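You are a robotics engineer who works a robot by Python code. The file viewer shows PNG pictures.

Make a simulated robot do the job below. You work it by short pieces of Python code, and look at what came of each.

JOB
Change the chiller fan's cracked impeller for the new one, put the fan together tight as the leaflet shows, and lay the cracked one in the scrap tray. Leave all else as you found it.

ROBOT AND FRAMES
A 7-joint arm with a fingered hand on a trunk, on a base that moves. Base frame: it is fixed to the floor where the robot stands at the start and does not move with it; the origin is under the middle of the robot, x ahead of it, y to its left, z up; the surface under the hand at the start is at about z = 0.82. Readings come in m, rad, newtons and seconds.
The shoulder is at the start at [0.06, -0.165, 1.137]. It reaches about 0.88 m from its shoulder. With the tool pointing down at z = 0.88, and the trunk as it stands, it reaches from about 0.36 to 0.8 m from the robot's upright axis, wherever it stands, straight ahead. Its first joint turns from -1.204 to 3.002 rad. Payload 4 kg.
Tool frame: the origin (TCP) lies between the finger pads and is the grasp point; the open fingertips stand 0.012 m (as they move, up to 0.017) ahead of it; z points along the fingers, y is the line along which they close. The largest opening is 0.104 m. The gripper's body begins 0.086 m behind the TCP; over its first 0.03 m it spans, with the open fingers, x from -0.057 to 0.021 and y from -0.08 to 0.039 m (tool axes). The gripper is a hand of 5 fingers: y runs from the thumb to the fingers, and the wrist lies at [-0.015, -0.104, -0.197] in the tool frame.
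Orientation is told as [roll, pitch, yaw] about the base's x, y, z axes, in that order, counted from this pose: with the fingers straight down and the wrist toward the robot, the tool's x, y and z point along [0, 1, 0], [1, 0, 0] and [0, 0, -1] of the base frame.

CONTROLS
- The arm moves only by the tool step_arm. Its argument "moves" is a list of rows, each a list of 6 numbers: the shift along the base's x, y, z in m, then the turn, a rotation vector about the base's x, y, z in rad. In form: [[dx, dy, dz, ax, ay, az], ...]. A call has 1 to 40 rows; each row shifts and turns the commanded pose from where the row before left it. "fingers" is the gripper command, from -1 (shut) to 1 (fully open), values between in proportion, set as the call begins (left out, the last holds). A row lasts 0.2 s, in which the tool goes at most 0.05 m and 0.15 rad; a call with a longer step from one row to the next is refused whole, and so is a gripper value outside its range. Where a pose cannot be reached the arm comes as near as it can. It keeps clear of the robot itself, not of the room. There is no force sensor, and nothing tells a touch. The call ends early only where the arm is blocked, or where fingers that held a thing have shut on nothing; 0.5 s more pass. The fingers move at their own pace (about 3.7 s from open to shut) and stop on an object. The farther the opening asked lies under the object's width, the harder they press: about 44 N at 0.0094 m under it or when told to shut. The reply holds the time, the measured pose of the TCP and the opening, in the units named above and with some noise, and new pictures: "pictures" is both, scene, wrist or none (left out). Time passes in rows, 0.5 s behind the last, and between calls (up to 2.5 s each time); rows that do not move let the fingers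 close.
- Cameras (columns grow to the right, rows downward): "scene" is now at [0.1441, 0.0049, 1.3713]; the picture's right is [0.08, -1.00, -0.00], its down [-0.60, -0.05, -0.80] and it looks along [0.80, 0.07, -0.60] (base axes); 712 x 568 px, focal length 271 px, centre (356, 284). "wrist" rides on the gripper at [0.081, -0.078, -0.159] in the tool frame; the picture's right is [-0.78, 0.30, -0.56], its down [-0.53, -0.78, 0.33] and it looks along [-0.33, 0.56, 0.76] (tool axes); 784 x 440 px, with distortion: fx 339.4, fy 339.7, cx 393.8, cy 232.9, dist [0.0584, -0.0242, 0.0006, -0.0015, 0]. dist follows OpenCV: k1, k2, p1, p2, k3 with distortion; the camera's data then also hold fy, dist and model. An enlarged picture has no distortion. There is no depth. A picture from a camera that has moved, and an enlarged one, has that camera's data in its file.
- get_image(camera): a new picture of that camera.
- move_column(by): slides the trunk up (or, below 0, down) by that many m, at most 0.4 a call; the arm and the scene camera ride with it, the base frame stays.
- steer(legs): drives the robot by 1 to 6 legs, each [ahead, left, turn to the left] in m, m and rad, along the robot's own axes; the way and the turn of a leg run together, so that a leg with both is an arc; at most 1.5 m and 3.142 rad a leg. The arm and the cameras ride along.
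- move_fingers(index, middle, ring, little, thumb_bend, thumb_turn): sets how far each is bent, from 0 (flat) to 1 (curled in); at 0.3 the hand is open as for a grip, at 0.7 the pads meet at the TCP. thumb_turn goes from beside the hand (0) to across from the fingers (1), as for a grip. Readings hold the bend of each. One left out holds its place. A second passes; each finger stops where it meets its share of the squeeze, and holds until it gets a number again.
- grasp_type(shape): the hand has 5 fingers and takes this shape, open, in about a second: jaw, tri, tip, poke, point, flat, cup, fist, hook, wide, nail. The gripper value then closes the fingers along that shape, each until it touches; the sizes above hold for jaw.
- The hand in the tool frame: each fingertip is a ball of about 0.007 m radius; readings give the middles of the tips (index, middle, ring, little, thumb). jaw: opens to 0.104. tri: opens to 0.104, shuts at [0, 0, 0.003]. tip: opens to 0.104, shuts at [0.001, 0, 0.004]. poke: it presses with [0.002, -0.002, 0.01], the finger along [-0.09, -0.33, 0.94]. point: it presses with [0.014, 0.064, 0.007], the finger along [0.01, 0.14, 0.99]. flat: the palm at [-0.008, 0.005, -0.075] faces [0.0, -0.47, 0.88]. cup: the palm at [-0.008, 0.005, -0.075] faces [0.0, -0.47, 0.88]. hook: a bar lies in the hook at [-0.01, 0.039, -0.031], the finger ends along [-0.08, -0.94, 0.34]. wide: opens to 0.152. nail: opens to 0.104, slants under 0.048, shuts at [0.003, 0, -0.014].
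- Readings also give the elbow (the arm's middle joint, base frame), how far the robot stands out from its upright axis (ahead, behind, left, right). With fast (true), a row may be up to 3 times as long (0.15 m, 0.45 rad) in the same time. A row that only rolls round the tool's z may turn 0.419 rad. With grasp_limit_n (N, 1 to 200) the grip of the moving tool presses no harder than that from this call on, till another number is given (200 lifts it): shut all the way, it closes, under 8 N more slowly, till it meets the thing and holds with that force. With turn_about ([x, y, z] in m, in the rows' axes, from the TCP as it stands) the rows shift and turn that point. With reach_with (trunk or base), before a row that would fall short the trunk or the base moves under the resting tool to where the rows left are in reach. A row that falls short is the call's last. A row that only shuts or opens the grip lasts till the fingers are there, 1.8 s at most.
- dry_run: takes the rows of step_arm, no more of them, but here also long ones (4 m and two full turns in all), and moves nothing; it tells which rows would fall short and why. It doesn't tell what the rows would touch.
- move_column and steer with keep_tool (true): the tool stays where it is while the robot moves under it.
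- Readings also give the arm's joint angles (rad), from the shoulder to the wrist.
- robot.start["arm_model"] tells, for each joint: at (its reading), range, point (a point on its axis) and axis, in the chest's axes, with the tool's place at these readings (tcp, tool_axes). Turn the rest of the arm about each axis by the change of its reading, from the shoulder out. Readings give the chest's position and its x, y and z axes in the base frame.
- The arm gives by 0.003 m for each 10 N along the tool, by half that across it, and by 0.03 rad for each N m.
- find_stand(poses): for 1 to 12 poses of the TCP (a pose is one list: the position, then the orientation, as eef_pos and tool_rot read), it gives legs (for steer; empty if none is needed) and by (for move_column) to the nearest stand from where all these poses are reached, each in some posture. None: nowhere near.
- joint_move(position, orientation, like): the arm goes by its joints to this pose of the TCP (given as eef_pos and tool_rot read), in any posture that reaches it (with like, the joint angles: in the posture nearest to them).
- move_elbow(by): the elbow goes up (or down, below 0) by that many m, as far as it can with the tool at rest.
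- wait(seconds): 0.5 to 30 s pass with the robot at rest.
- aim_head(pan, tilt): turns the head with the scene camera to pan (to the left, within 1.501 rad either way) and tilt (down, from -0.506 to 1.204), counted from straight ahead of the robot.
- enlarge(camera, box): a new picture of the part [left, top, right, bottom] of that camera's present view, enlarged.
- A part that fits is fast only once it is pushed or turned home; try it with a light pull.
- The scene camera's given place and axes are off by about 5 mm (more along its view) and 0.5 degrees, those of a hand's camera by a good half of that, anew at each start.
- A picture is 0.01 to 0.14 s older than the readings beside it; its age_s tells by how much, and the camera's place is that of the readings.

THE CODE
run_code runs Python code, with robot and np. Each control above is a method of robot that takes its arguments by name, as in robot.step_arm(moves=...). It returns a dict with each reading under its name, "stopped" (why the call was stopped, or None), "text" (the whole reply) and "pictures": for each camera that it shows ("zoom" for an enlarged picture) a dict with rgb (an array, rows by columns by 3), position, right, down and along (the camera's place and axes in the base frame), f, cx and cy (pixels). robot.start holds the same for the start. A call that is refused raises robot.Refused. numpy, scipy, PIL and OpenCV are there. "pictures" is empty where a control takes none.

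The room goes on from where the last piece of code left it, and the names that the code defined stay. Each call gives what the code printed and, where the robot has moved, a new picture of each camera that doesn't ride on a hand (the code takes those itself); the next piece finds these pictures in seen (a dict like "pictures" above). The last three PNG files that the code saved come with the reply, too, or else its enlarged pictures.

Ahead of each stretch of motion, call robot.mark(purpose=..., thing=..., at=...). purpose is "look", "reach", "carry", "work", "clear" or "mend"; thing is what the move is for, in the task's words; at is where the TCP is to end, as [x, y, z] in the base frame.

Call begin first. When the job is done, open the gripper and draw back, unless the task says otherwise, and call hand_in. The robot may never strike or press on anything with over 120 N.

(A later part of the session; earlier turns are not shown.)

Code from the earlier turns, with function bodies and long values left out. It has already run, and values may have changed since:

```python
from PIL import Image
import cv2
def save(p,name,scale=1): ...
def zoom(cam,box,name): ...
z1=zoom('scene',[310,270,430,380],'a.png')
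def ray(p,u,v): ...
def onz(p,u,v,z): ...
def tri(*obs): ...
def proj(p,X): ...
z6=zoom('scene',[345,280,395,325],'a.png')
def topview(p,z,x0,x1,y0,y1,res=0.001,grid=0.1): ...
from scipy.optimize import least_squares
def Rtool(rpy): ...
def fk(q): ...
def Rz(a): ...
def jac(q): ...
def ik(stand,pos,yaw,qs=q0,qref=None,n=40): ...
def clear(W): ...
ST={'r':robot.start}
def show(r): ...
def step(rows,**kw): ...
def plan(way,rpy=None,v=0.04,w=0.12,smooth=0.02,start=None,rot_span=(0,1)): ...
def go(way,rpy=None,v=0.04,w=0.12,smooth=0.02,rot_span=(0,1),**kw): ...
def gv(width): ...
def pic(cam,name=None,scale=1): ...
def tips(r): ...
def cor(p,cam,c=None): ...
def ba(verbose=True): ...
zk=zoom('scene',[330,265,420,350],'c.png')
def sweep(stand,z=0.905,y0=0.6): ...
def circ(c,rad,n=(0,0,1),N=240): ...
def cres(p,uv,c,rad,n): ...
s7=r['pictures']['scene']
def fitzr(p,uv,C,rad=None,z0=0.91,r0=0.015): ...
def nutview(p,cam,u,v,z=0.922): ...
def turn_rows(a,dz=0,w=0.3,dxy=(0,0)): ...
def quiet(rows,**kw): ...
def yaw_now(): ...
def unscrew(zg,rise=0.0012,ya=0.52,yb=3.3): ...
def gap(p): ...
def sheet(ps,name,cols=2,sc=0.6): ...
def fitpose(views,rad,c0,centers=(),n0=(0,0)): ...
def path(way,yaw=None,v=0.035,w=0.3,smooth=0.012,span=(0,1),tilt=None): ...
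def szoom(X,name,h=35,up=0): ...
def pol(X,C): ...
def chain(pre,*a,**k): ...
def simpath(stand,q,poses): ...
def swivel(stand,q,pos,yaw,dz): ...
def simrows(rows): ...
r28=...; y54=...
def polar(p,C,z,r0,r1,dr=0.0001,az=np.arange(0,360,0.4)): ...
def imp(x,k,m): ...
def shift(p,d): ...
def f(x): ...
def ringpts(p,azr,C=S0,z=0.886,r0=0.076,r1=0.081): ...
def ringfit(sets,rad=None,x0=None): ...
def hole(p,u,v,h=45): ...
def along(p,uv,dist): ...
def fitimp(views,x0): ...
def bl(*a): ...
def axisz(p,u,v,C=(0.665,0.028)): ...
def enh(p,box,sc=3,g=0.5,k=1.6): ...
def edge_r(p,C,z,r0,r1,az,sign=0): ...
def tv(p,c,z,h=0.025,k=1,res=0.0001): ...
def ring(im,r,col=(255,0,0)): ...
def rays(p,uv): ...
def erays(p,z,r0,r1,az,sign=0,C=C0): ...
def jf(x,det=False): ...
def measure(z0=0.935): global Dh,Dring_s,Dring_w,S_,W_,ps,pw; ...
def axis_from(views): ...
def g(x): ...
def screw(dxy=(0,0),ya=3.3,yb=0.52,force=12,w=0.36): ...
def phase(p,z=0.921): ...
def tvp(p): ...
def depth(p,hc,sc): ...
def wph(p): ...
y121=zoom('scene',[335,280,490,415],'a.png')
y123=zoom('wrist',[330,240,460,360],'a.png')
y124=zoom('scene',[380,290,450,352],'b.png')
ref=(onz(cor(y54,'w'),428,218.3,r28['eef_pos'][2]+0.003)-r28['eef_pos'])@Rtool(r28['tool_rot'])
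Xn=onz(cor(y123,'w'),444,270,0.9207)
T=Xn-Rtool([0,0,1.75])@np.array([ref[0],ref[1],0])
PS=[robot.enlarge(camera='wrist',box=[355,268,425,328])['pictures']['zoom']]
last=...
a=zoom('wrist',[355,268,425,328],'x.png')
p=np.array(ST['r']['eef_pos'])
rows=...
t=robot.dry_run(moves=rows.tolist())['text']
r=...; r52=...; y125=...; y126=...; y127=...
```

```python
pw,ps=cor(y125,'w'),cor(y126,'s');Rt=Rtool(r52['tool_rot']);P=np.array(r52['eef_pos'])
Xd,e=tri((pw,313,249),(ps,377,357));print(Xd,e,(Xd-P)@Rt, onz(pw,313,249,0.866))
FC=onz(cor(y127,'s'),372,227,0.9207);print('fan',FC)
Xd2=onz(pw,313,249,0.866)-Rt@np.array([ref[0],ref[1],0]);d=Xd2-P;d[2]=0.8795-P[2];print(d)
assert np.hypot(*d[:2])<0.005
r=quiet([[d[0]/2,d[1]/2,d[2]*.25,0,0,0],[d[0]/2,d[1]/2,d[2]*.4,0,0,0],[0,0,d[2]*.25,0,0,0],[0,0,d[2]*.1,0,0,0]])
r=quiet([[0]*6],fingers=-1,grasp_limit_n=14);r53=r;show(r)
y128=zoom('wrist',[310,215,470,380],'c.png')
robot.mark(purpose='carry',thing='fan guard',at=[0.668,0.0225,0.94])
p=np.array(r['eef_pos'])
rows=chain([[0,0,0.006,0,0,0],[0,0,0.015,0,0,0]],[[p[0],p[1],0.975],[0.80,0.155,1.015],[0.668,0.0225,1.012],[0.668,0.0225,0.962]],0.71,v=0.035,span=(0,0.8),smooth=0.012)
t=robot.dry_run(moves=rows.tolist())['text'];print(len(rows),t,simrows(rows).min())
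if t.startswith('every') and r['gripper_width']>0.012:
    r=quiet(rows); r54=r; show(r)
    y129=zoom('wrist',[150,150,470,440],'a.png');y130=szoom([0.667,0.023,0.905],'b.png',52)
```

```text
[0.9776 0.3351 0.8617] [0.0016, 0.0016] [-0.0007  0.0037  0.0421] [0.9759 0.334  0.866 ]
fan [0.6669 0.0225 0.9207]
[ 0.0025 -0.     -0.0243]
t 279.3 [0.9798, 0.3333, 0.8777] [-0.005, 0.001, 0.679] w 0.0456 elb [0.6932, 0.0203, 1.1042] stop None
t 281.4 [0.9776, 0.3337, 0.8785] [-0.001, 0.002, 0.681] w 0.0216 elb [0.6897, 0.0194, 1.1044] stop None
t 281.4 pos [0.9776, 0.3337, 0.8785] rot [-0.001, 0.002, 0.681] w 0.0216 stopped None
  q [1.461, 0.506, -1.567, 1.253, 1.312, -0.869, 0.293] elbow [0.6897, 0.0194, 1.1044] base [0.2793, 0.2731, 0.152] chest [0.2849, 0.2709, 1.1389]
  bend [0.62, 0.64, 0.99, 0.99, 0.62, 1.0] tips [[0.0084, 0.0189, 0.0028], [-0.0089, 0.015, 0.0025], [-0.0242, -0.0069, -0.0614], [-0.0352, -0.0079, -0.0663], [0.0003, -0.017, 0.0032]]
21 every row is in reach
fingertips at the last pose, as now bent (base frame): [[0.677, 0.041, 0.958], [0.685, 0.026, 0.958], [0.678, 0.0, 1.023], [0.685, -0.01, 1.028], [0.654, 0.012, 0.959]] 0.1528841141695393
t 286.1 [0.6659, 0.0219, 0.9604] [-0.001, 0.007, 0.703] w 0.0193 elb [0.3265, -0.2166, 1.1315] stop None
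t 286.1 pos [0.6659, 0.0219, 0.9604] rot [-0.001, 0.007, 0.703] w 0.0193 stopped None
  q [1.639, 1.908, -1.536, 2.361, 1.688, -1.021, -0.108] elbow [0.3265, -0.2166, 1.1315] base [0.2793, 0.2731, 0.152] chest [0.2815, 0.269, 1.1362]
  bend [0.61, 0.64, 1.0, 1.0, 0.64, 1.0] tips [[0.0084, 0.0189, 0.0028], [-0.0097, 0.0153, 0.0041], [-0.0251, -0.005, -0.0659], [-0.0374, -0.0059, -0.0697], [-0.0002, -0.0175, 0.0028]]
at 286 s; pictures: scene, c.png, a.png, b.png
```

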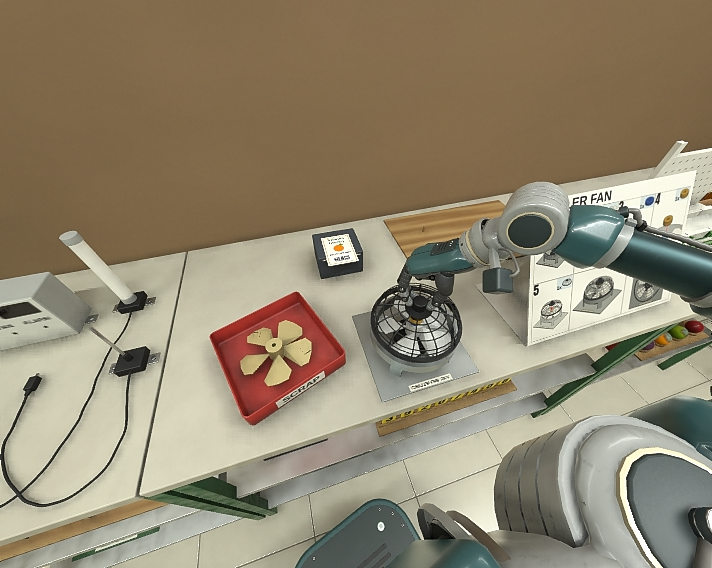

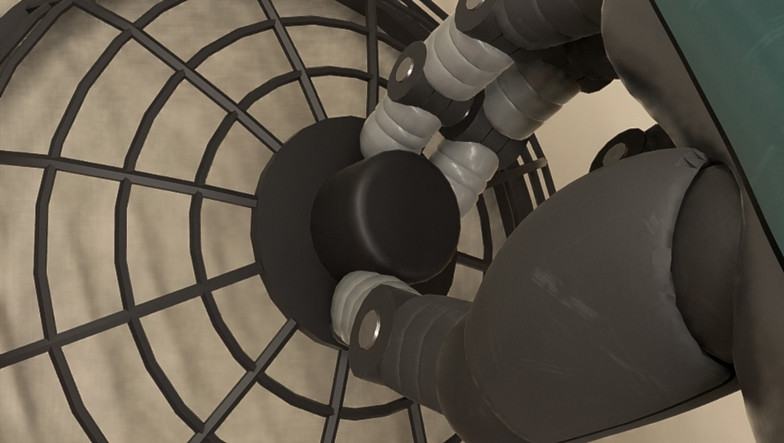

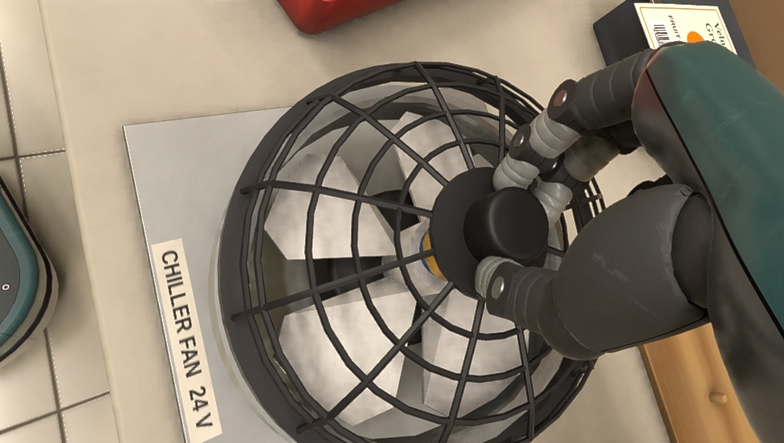

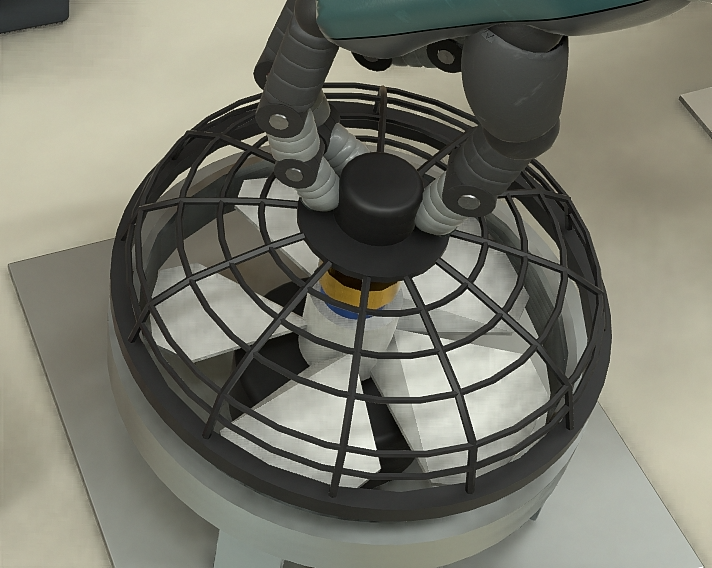

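```python
def gfit(yw,ys,zb,dw=None,ds=None,C=None):
    pw,ps=cor(yw,'w'),cor(ys,'s');C=FC[:2] if C is None else C
    Ew=erays(pw,zb,0.084,0.096,np.arange(105,222,3),1,C);Es=erays(ps,zb,0.084,0.096,np.arange(62,218,3),1,C)
    def f(x):
        n=np.array([x[3],x[4],1]);n/=np.linalg.norm(n);o=[]
        for org,D in [(pw['position']+x[6:9],Ew),(ps['position'],Es)]:
            X=org+D*(((x[:3]-org)@n)/(D@n))[:,None];o+=list(np.linalg.norm(X-x[:3],axis=1)-x[5])
        if dw: o+=cres(shift(pw,x[6:9]),dw,x[:3]+n*x[9],x[10],n)
        if ds: o+=cres(ps,ds,x[:3]+n*x[9],x[10],n)
        return np.r_[np.array(o)/2e-4,x[6:9]/0.001,(x[9]-0.045)/0.003,(x[10]-0.025)/0.002]
    s=least_squares(f,[*C,zb,0,0,0.089,0,0,0,0.045,0.025],x_scale='jac',loss='cauchy');print(s.x,np.median(np.abs(s.fun)),np.sqrt(np.diag(np.linalg.inv(s.jac.T@s.jac)))[:6]);return s.x
x=gfit(y129,y130,0.902,[(430,225),(438,193),(458,173),(482,166),(436,262),(456,288),(478,299)],[(297,218),(305,248),(332,271),(370,280),(410,275),(437,259),(448,238)])
print('offset mm',(x[:2]-FC[:2])*1000,'plate corner',onz(cor(y130,'s'),8,263,0.822),onz(cor(y121,'s'),103,148,0.822),onz(shift(cor(y129,'w'),x[6:9]),123,126,0.822),onz(cor(y121,'s'),230,510,0.822))
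im=np.ascontiguousarray(y130['rgb']).copy()
for u,v in proj(cor(y130,'s'),circ(x[:3],x[5],[x[3],x[4],1],90)): cv2.circle(im,(int(round(u)),int(round(v))),1,(255,0,0),-1)
Image.fromarray(im).save('a.png')
p=cor(y127,'s');print('lip',edge_r(p,FC[:2],0.887,0.0800,0.0835,np.arange(100,180,10),-1).round(1),'outer',edge_r(p,FC[:2],0.882,0.085,0.092,np.arange(-30,40,10),1).round(1))
```

```text
[ 0.6641  0.0258  0.9044 -0.0164  0.0033  0.0883 -0.003   0.0002 -0.0033
  0.042   0.0257] 0.4074700866664796 [0.0013 0.0011 0.0023 0.0068 0.0037 0.0005]
offset mm [-2.8325  3.2781] plate corner [0.784  0.1145 0.822 ] [0.7842 0.1148 0.822 ] [0.5736 0.139  0.822 ] [0.5753 0.1381 0.822 ]
lip [82.  82.  82.  82.  82.  82.  82.  81.9] outer [89.9 89.9 89.9 90.  90.  90.  90. ]
at 286 s; pictures: a.png
```

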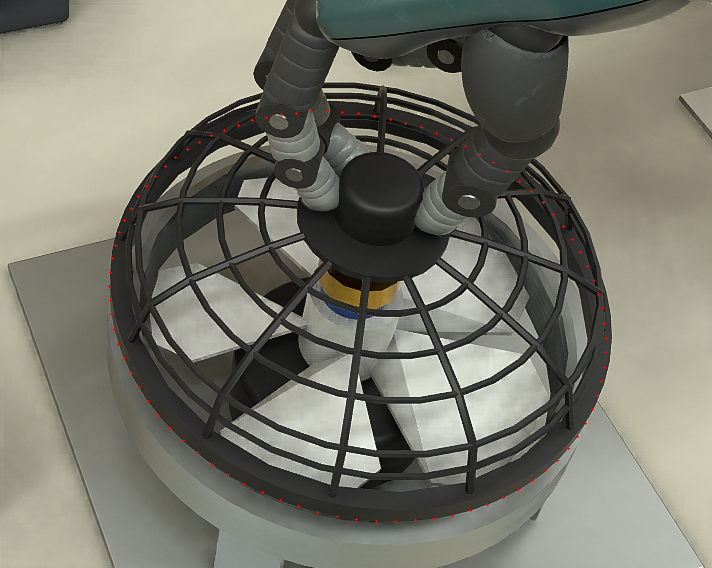

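```python
p=cor(z1,'s');Cg=np.array([0.6653,0.0277])
print('seated near bottom',edge_r(p,Cg,0.882,0.084,0.096,np.arange(110,260,10),1).round(1))
print('disc',fitzr(cor(z6,'s'),[(230,295),(262,350),(360,378),(460,350),(493,297),(270,235),(455,240)],Cg,z0=0.927,r0=0.025))
y131=zoom('scene',[335,270,490,415],'a.png');y132=zoom('scene',[360,275,475,370],'b.png');y133=zoom('wrist',[190,190,470,440],'c.png')
```

```text
seated near bottom [88.9 88.8 88.7 89.6 89.6 89.5 89.4 89.4 89.4 89.3 89.4 89.4 89.4 89.4
 89.4]
disc (array([0.9282, 0.0254]), np.float64(0.0005661907347298545))
at 286 s; pictures: a.png, b.png, c.png
```

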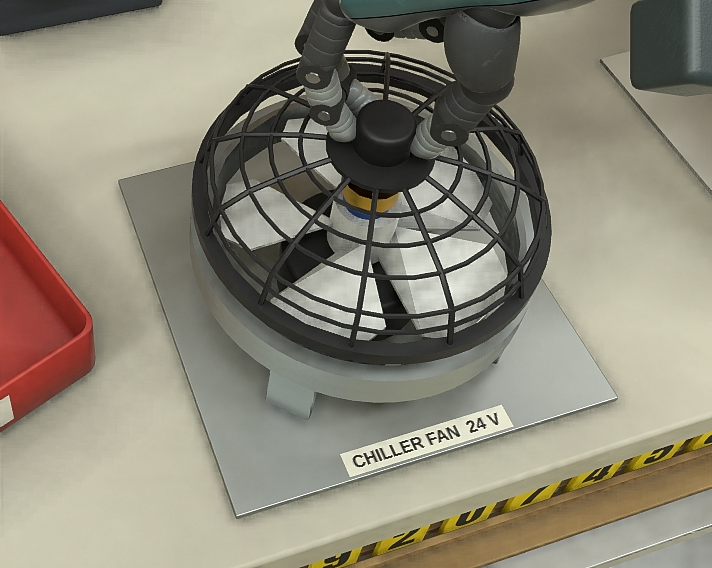

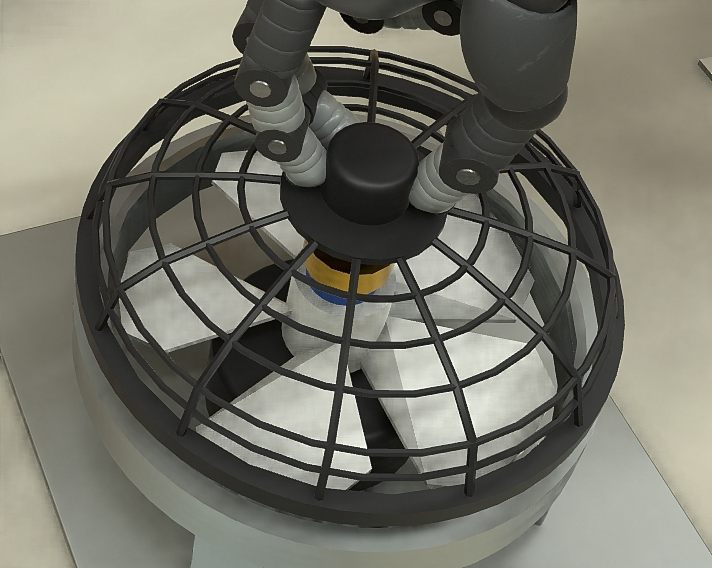

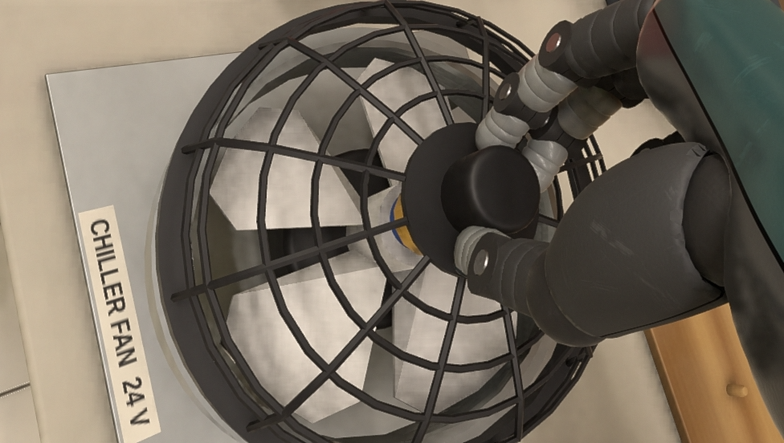

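```python
def gfit(yw,ys,zb,dw,ds,ties,C=None,azw=(115,222),azs=(75,205)):
    pw,ps=cor(yw,'w'),cor(ys,'s');C=FC[:2] if C is None else C
    Ew=erays(pw,zb,0.084,0.096,np.arange(*azw,3),1,C);Es=erays(ps,zb,0.084,0.096,np.arange(*azs,3),1,C)
    Ef=erays(ps,zb+0.008,0.085,0.094,np.r_[np.arange(-55,-38,2),np.arange(22,45,2),np.arange(232,262,2)],1,C)
    Ewf=erays(pw,zb+0.008,0.085,0.094,np.arange(62,88,2),1,C)
    def f(x):
        n=np.array([x[3],x[4],1]);n/=np.linalg.norm(n);o=[];q=shift(pw,x[6:9])
        for org,D,h in [(q['position'],Ew,0),(ps['position'],Es,0),(ps['position'],Ef,x[11]),(q['position'],Ewf,x[11])]:
            c=x[:3]+h*n;X=org+D*(((c-org)@n)/(D@n))[:,None];o+=list(np.linalg.norm(X-c,axis=1)-x[5])
        o+=cres(q,dw,x[:3]+n*x[9],x[10],n)+cres(ps,ds,x[:3]+n*x[9],x[10],n)
        o=np.array(o)/2e-4;o=np.sign(o)*np.sqrt(np.log1p(o**2));t=[]
        for a,b,z in ties: t+=list((onz(q,*a,z)-onz(cor(b[0],'s'),*b[1:],z))[:2]/0.0005)
        return np.r_[o,t,x[6:9]/0.001,(x[9]-0.046)/0.0005,(x[10]-0.0252)/0.0004,(x[5]-0.0894)/0.0002,(x[11]-0.008)/0.002]
    s=least_squares(f,[*C,zb,0,0,0.0894,0,0,0,0.046,0.025,0.008],x_scale='jac');print(s.x,np.median(np.abs(s.fun)),np.sqrt(np.diag(np.linalg.inv(s.jac.T@s.jac)))[:6]);return s.x
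x=gfit(y133,y132,0.902,[(401,192),(410,155),(433,131),(462,122),(408,235),(431,265),(456,276)],[(281,197),(290,225),(320,249),(361,258),(402,253),(431,237),(446,215)],[((46,74),(y131,237,515),0.822),((78,211),(y131,340,455),0.825),((114,205),(y131,340,455),0.825)][::2])
print('offset mm',(x[:2]-FC[:2])*1000,'TCP over rim',r54['eef_pos'][2]-x[2]);XG=x
im=np.ascontiguousarray(y132['rgb']).copy();n=np.array([x[3],x[4],1])
for h in (0,x[11]):
    for u,v in proj(cor(y132,'s'),circ(x[:3]+h*n,x[5],n,90)): cv2.circle(im,(int(round(u)),int(round(v))),1,(255,0,0) if h==0 else (0,255,0),-1)
Image.fromarray(im).save('a.png')
```

```text
[ 0.6661  0.024   0.9002 -0.0103 -0.001   0.0891 -0.0022 -0.0016 -0.0011
  0.0455  0.0259  0.0078] 0.3590290447994336 [0.0003 0.0002 0.0006 0.0022 0.0016 0.0001]
offset mm [-0.7895  1.4053] TCP over rim 0.060242953090827056
at 286 s; pictures: a.png
```

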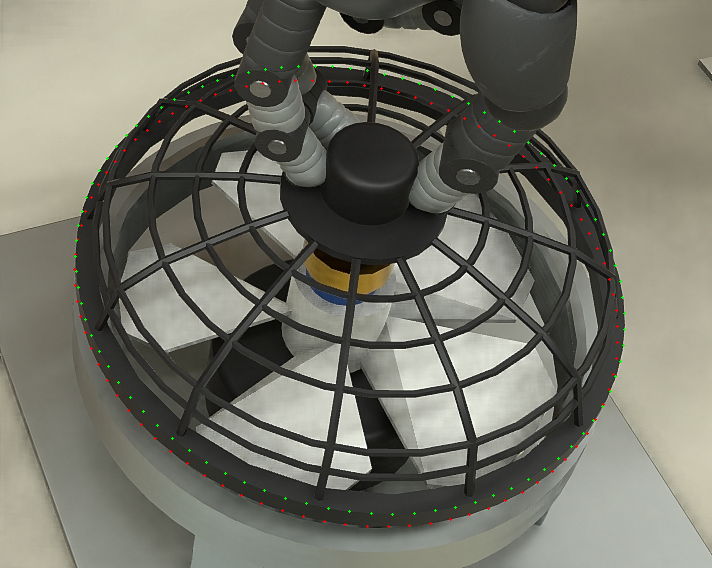

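```python
r=quiet([[0.0007,-0.0007,-0.004,0,0.005,0],[0.0007,-0.0006,-0.005,0,0.005,0],[0,0,-0.003,0,0,0],[0,0,-0.0025,0,0,0],[0,0,-0.0025,0,0,0],[0,0,-0.002,0,0,0]]); r55=r; show(r)
y134=zoom('scene',[360,275,475,370],'a.png');y135=zoom('wrist',[190,190,470,440],'b.png');y136=zoom('scene',[375,335,465,385],'c.png')
```

```text
t 287.6 [0.6694, 0.0193, 0.9434] [0.006, 0.009, 0.709] w 0.0189 elb [0.3241, -0.2173, 1.1323] stop None
t 287.6 pos [0.6694, 0.0193, 0.9434] rot [0.006, 0.009, 0.709] w 0.0189 stopped None
  q [1.607, 1.906, -1.58, 2.351, 1.66, -0.967, -0.131] elbow [0.3241, -0.2173, 1.1323] base [0.2793, 0.2731, 0.152] chest [0.2815, 0.269, 1.1362]
  bend [0.62, 0.64, 1.0, 1.0, 0.64, 1.0] tips [[0.0084, 0.0189, 0.0028], [-0.0097, 0.0153, 0.0041], [-0.0251, -0.005, -0.0659], [-0.0374, -0.0059, -0.0697], [-0.0009, -0.0175, 0.0027]]
at 288 s; pictures: scene, a.png, b.png, c.png
```

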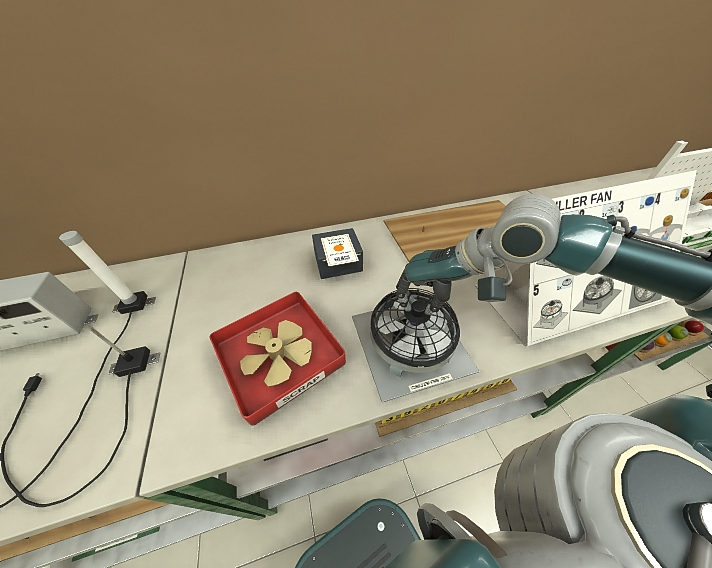

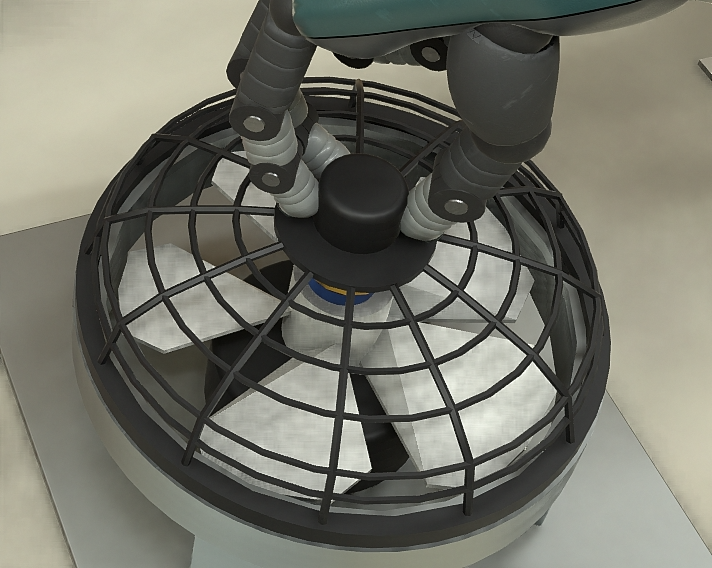

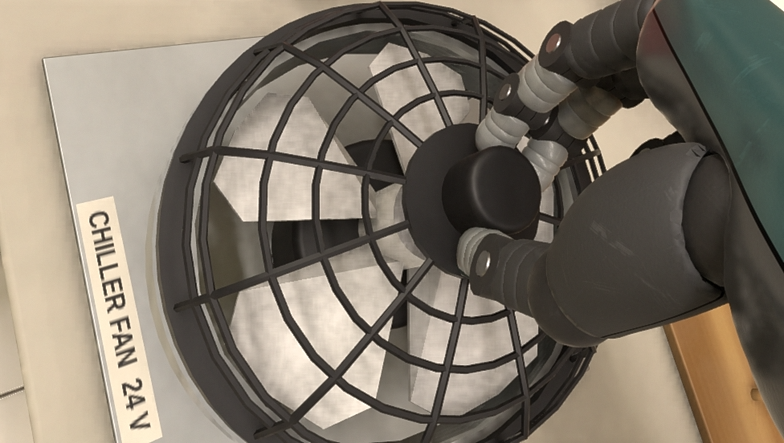

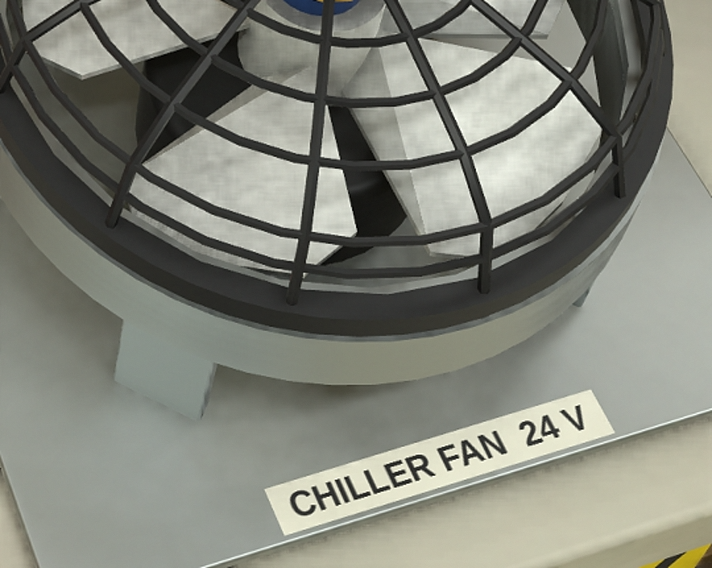

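```python
def seat(ys,yw=None):
    p=cor(ys,'s')
    print('near bottom',edge_r(p,FC[:2],0.882,0.085,0.0905,np.arange(70,215,10),1).round(1))
    print('far top',edge_r(p,FC[:2],0.890,0.085,0.094,np.array([-55,-50,-45,-40,20,25,30,35,40,45,232,237,242,247,252,257,262]),1).round(1))
    if yw is not None:
        p=cor(yw,'w');az=np.arange(140,222,10)
        print('wrist rim',edge_r(p,FC[:2],0.882,0.083,0.093,az,1).round(1))
seat(y134,y135)
x=gfit(y135,y134,0.883,[(402,192),(411,156),(434,132),(463,123),(409,235),(432,265),(457,276)],[(274,226),(283,254),(312,279),(352,289),(392,285),(420,269),(435,247)],[((42,58),(y131,237,515),0.822),((76,203),(y131,340,455),0.825)])
print((x[:2]-FC[:2])*1000)
Image.fromarray(np.vstack([polar(cor(y134,'s'),FC[:2],0.882,0.075,0.1),polar(cor(y135,'w'),FC[:2],0.882,0.075,0.1),polar(cor(zk,'s'),Cg,0.882,0.075,0.1)])).save('a.png')
```

```text
near bottom [89.4 89.3 89.1 89.  90.  90.  89.9 89.9 89.9 89.8 89.8 88.4 88.4 88.3
 88.3]
far top [89.6 89.6 89.6 89.6 89.8 89.9 89.9 89.8 89.8 89.8 88.6 88.6 88.6 88.6
 88.8 91.7 91.7]
wrist rim [87.9 87.9 87.  86.8 86.6 86.6 86.6 86.5 86.5]
[ 0.6692  0.0214  0.8778  0.0066 -0.0064  0.0893  0.0016 -0.0015 -0.004
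  0.0461  0.0254  0.0107] 1.574287635122848 [0.0003 0.0002 0.0007 0.0025 0.0021 0.0001]
[ 2.2446 -1.1549]
at 288 s; pictures: a.png
```

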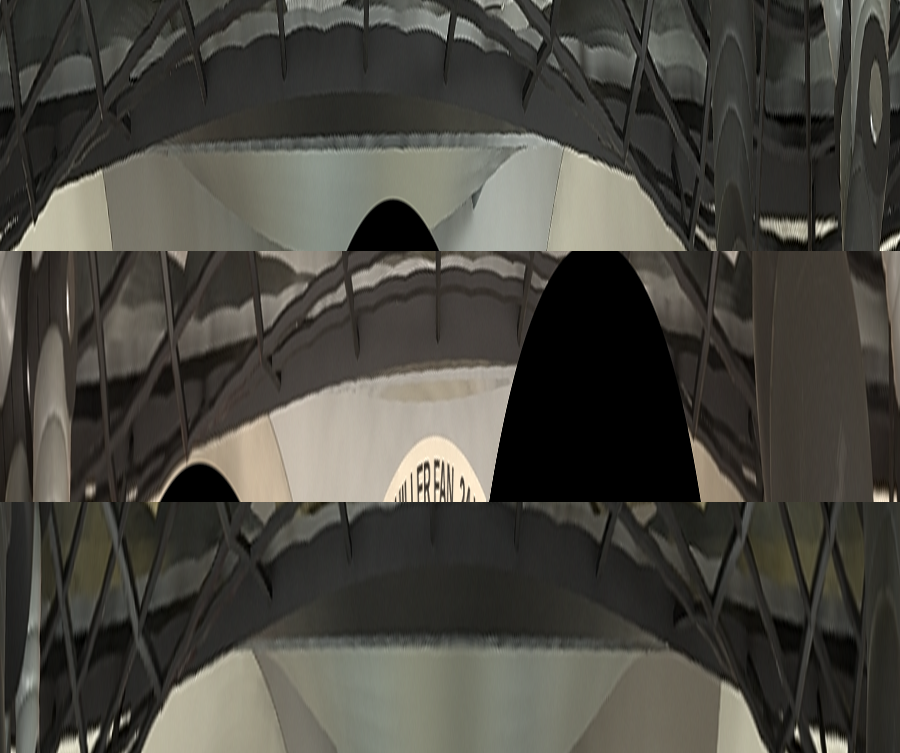

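```python
robot.mark(purpose='work',thing='fan guard',at=[0.669,0.0195,0.94])
r=quiet([[-0.0005,0.0003,-0.003,0,0,0],[-0.0005,0.0003,-0.003,0,0,0],[-0.0003,0.0002,-0.003,0,0,0],[0]*6]); r56=r; show(r)
y137=zoom('scene',[360,275,475,370],'a.png');y138=zoom('wrist',[190,190,470,440],'b.png')
Image.fromarray(np.vstack([polar(cor(y,'s'),FC[:2],0.882,0.08,0.095,dr=0.00006) for y in (y134,y137)])).save('c.png')
```

```text
t 288.7 [0.6689, 0.02, 0.9416] [-0.001, 0.008, 0.705] w 0.0222 elb [0.3278, -0.2175, 1.13] stop None
t 288.7 pos [0.6689, 0.02, 0.9416] rot [-0.001, 0.008, 0.705] w 0.0222 stopped None
  q [1.599, 1.902, -1.583, 2.351, 1.648, -0.956, -0.126] elbow [0.3278, -0.2175, 1.13] base [0.2793, 0.273, 0.152] chest [0.2812, 0.2692, 1.1378]
  bend [0.62, 0.65, 1.0, 1.0, 0.62, 1.0] tips [[0.0079, 0.0179, 0.0031], [-0.0096, 0.0149, 0.0028], [-0.0251, -0.005, -0.0659], [-0.0374, -0.0059, -0.0697], [-0.0014, -0.0183, 0.0022]]
at 289 s; pictures: scene, a.png, b.png, c.png
```

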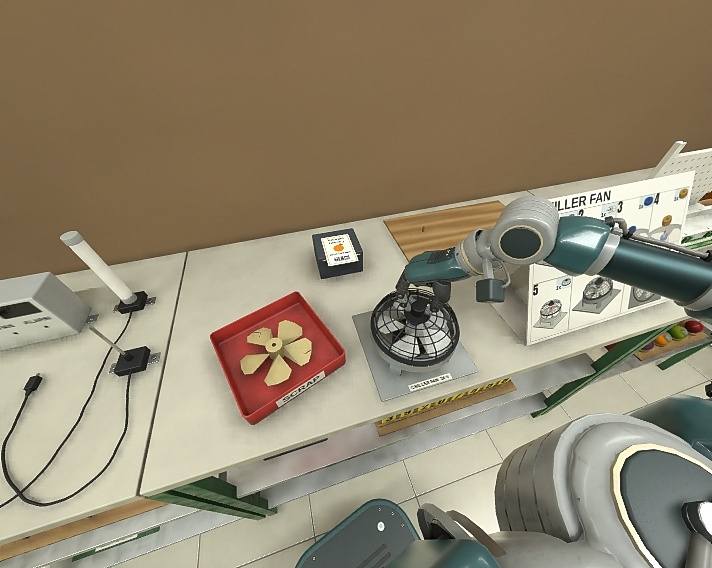

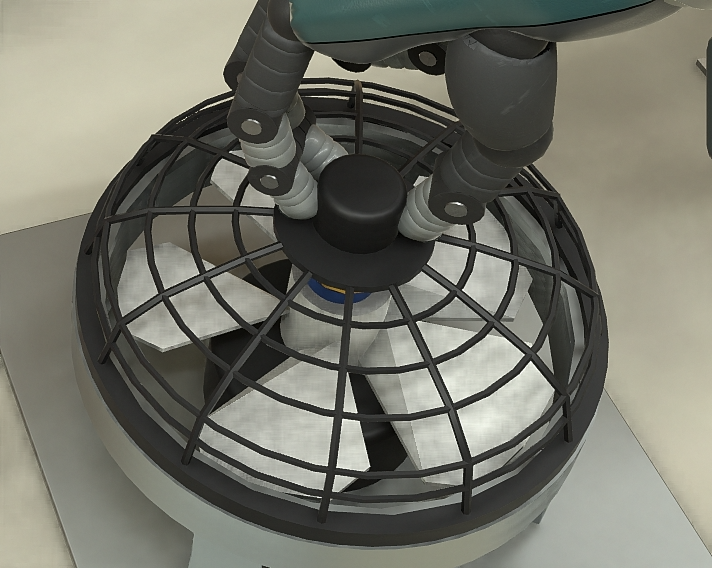

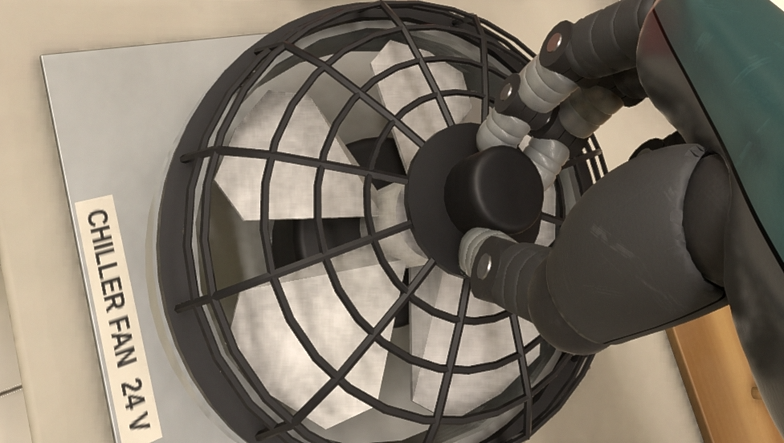

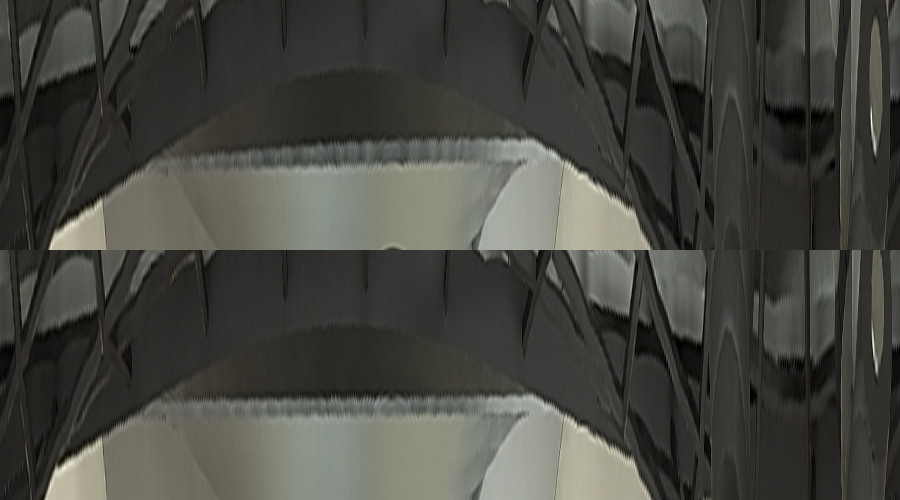

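```python
robot.mark(purpose='work',thing='fan guard',at=[0.668,0.02,0.944])
r=quiet([[0,0,0.005,0,0,0],[0,0,0.005,0,0,0],[0,0,0.0028,0,0,0]]); r57=r; show(r)
y139=zoom('scene',[360,275,475,370],'a.png');y140=zoom('wrist',[190,190,470,440],'b.png')
Image.fromarray(np.vstack([polar(cor(y,'s'),FC[:2],0.882,0.08,0.095,dr=0.00006) for y in (y137,y139)])).save('c.png')
```

```text
t 289.7 [0.6679, 0.0197, 0.9408] [0.008, 0.011, 0.703] w 0.0223 elb [0.3253, -0.2183, 1.1353] stop None
t 289.7 pos [0.6679, 0.0197, 0.9408] rot [0.008, 0.011, 0.703] w 0.0223 stopped None
  q [1.599, 1.906, -1.569, 2.358, 1.658, -0.969, -0.122] elbow [0.3253, -0.2183, 1.1353] base [0.2793, 0.2731, 0.152] chest [0.2831, 0.2689, 1.1372]
  bend [0.62, 0.64, 1.0, 1.0, 0.62, 1.0] tips [[0.0074, 0.0195, 0.0031], [-0.0098, 0.0163, 0.0024], [-0.0251, -0.005, -0.0659], [-0.0374, -0.0059, -0.0697], [-0.0009, -0.0173, 0.003]]
at 290 s; pictures: scene, a.png, b.png, c.png
```

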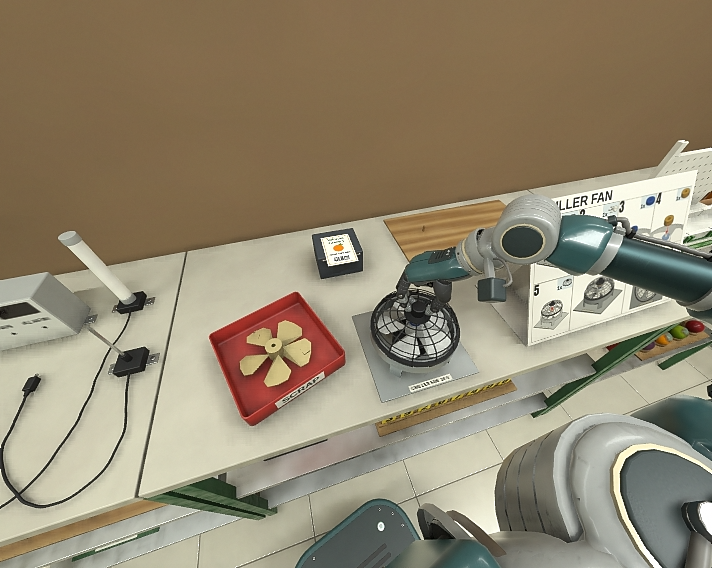

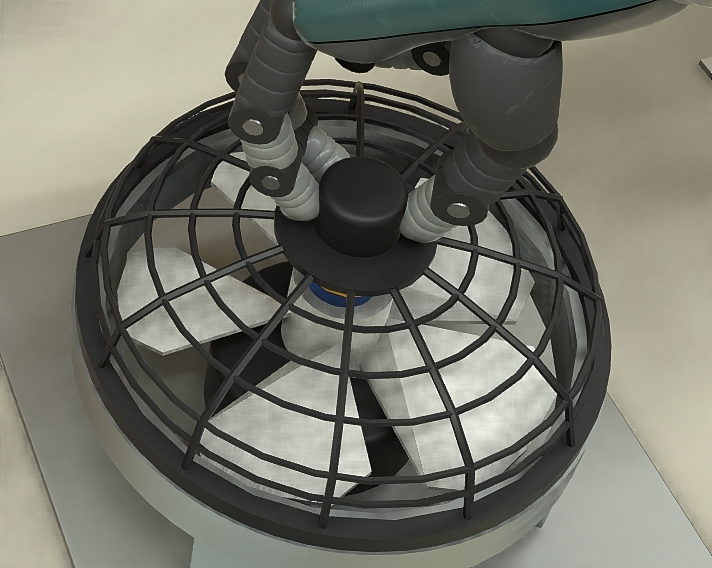

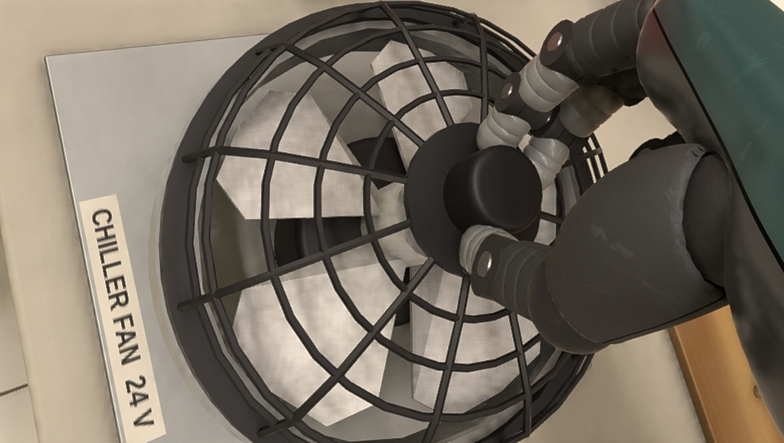

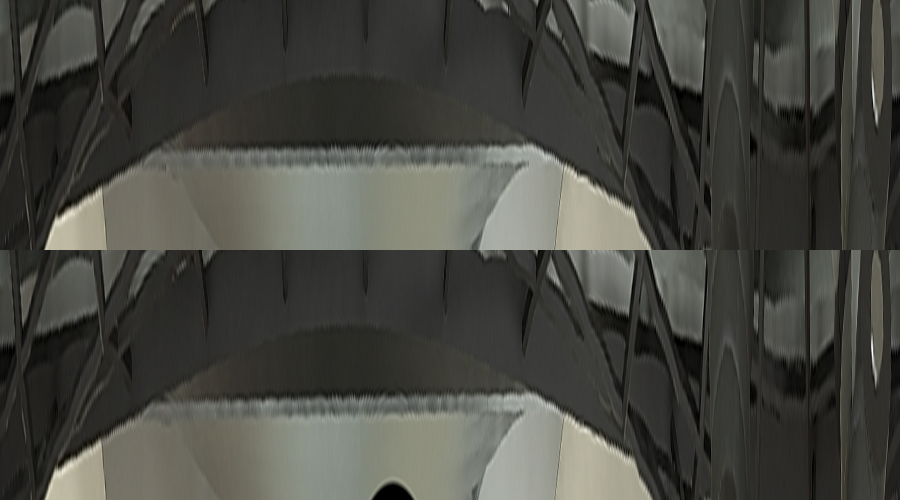

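```python
robot.mark(purpose='clear',thing='fan guard',at=[0.668,0.02,0.946])
r=quiet([[0]*6],fingers=gv(0.06)); r58=r; show(r)
y141=zoom('scene',[360,275,475,370],'a.png');y142=zoom('wrist',[190,190,470,440],'b.png')
Image.fromarray(np.vstack([polar(cor(y,'s'),FC[:2],0.882,0.08,0.095,dr=0.00006) for y in (y139,y141)])).save('c.png')
```

```text
t 291.4 [0.6674, 0.0213, 0.9464] [0.005, 0.01, 0.705] w 0.0595 elb [0.3253, -0.2183, 1.1353] stop None
t 291.4 pos [0.6674, 0.0213, 0.9464] rot [0.005, 0.01, 0.705] w 0.0595 stopped None
  q [1.602, 1.908, -1.562, 2.356, 1.669, -0.976, -0.126] elbow [0.3253, -0.2183, 1.1353] base [0.2793, 0.2731, 0.152] chest [0.2818, 0.2687, 1.1381]
  bend [0.47, 0.47, 0.96, 0.97, 0.48, 1.0] tips [[0.0081, 0.0374, 0.004], [-0.0084, 0.0376, 0.0044], [-0.0248, -0.0063, -0.0573], [-0.0362, -0.0085, -0.0634], [0.0001, -0.0376, 0.0036]]
at 291 s; pictures: scene, a.png, b.png, c.png
```

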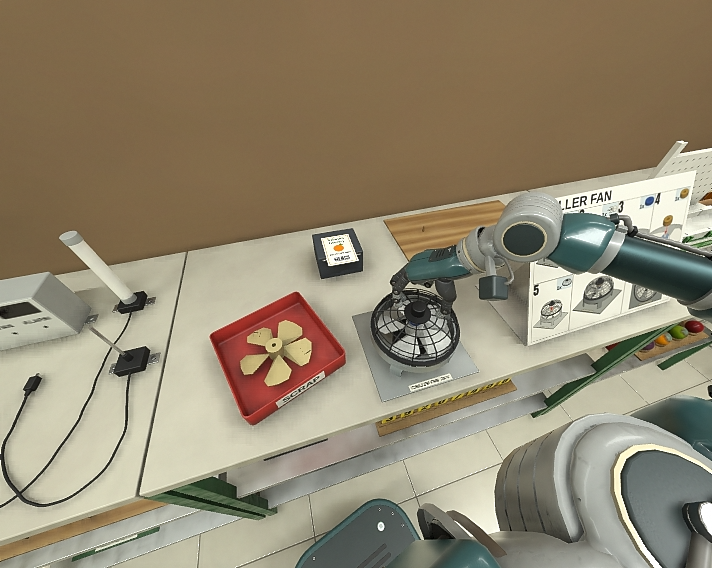

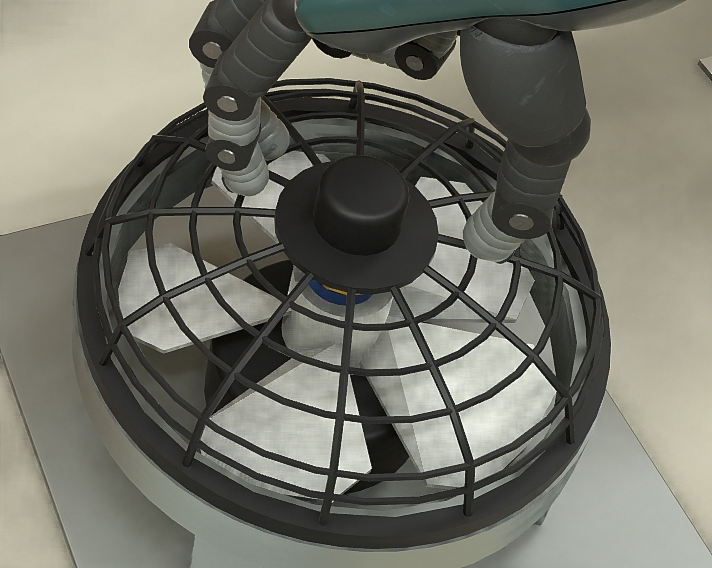

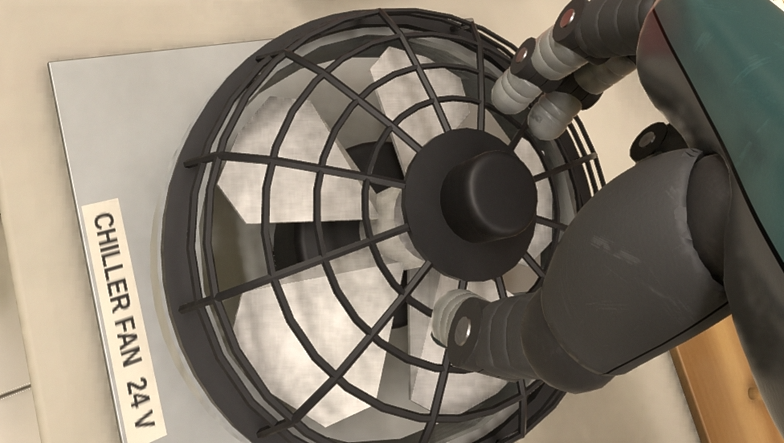

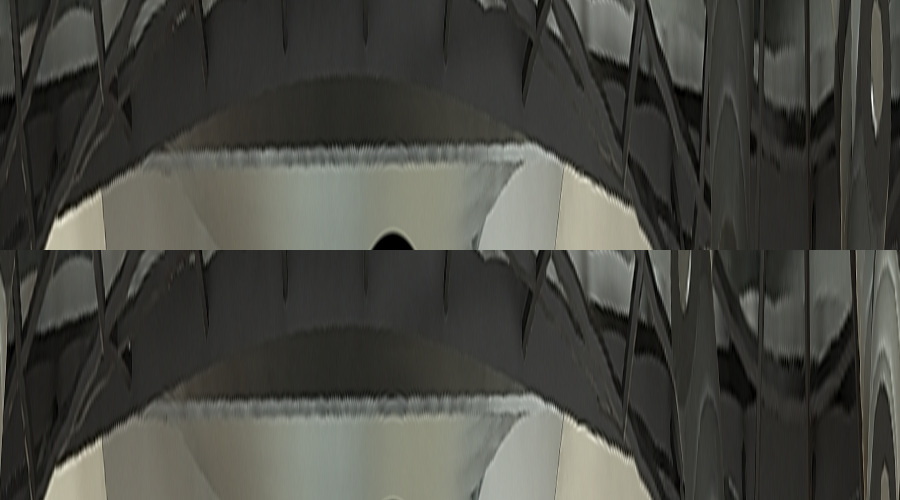

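```python
robot.mark(purpose='clear',thing='chiller fan',at=[0.668,0.021,1.09])
rows=path([[0.668,0.021,1.09]],0.8)
t=robot.dry_run(moves=rows.tolist())['text'];print(t)
if t.startswith('every'):
    r=quiet(rows,fingers=1,grasp_limit_n=200);show(r)
f1=zoom('scene',[190,190,560,440],'a.png');f2=zoom('scene',[360,275,475,385],'b.png');sf=pic('scene')
A_,B_=[topview(cor(p,'s'),0.82,0.5,1.2,-0.7,0.7,res=0.0015,grid=0) for p in (s7,sf)]
Image.fromarray(np.stack([A_[...,1],B_[...,1],B_[...,1]],2)).save('c.png')
```

```text
every row is in reach
fingertips at the last pose, as now bent (base frame): [[0.688, 0.054, 1.085], [0.7, 0.042, 1.085], [0.682, 0.0, 1.147], [0.689, -0.009, 1.153], [0.641, -0.005, 1.087]]
t 293.2 [0.6686, 0.021, 1.0897] [0.006, 0.012, 0.803] w 0.1031 elb [0.3759, -0.2206, 1.1364] stop None
t 293.2 pos [0.6686, 0.021, 1.0897] rot [0.006, 0.012, 0.803] w 0.1031 stopped None
  q [1.792, 1.744, -1.216, 2.199, 1.974, -1.421, -0.106] elbow [0.3759, -0.2206, 1.1364] base [0.2793, 0.2731, 0.152] chest [0.2829, 0.2696, 1.1382]
  bend [0.31, 0.3, 0.95, 0.96, 0.3, 0.97] tips [[0.008, 0.0563, 0.0039], [-0.0084, 0.0597, 0.0038], [-0.0249, -0.0068, -0.0548], [-0.0353, -0.008, -0.062], [-0.0002, -0.0591, 0.0022]]
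at 293 s; pictures: scene, a.png, b.png, c.png
```

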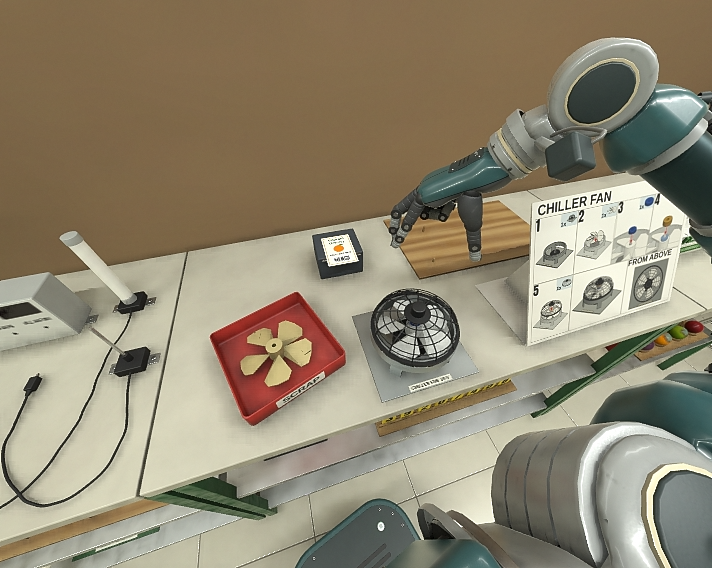

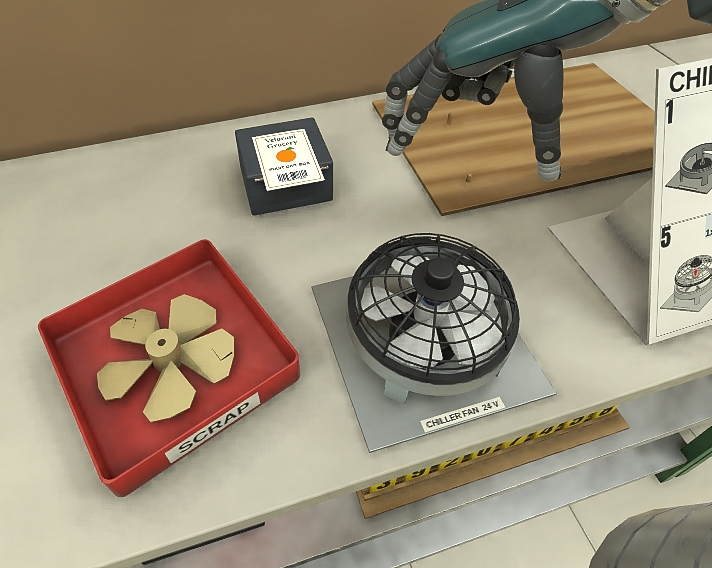

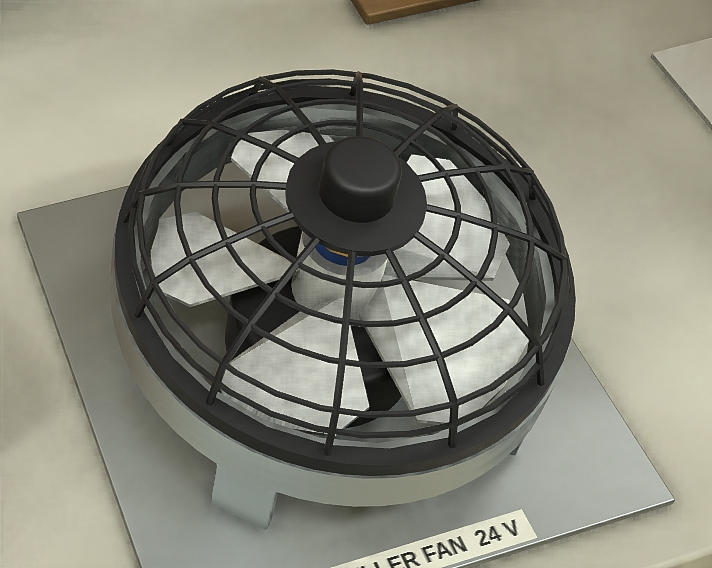

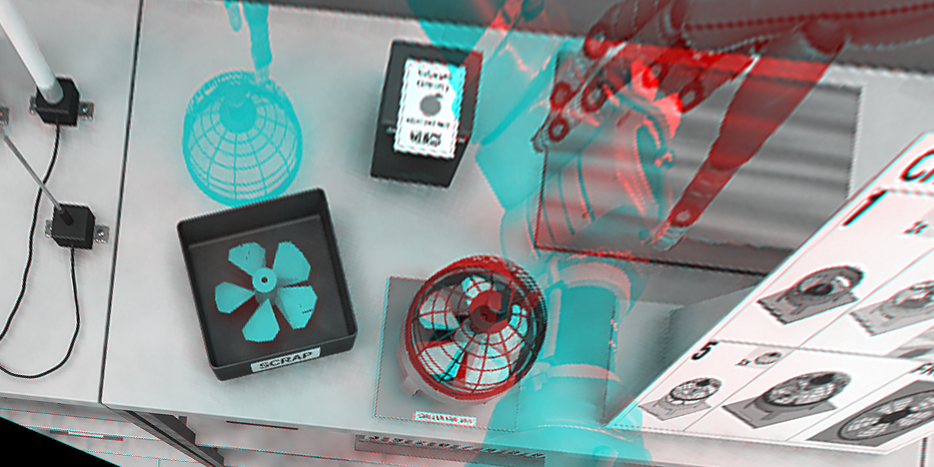

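Request:
hand_in()

```text
Handed in.
```

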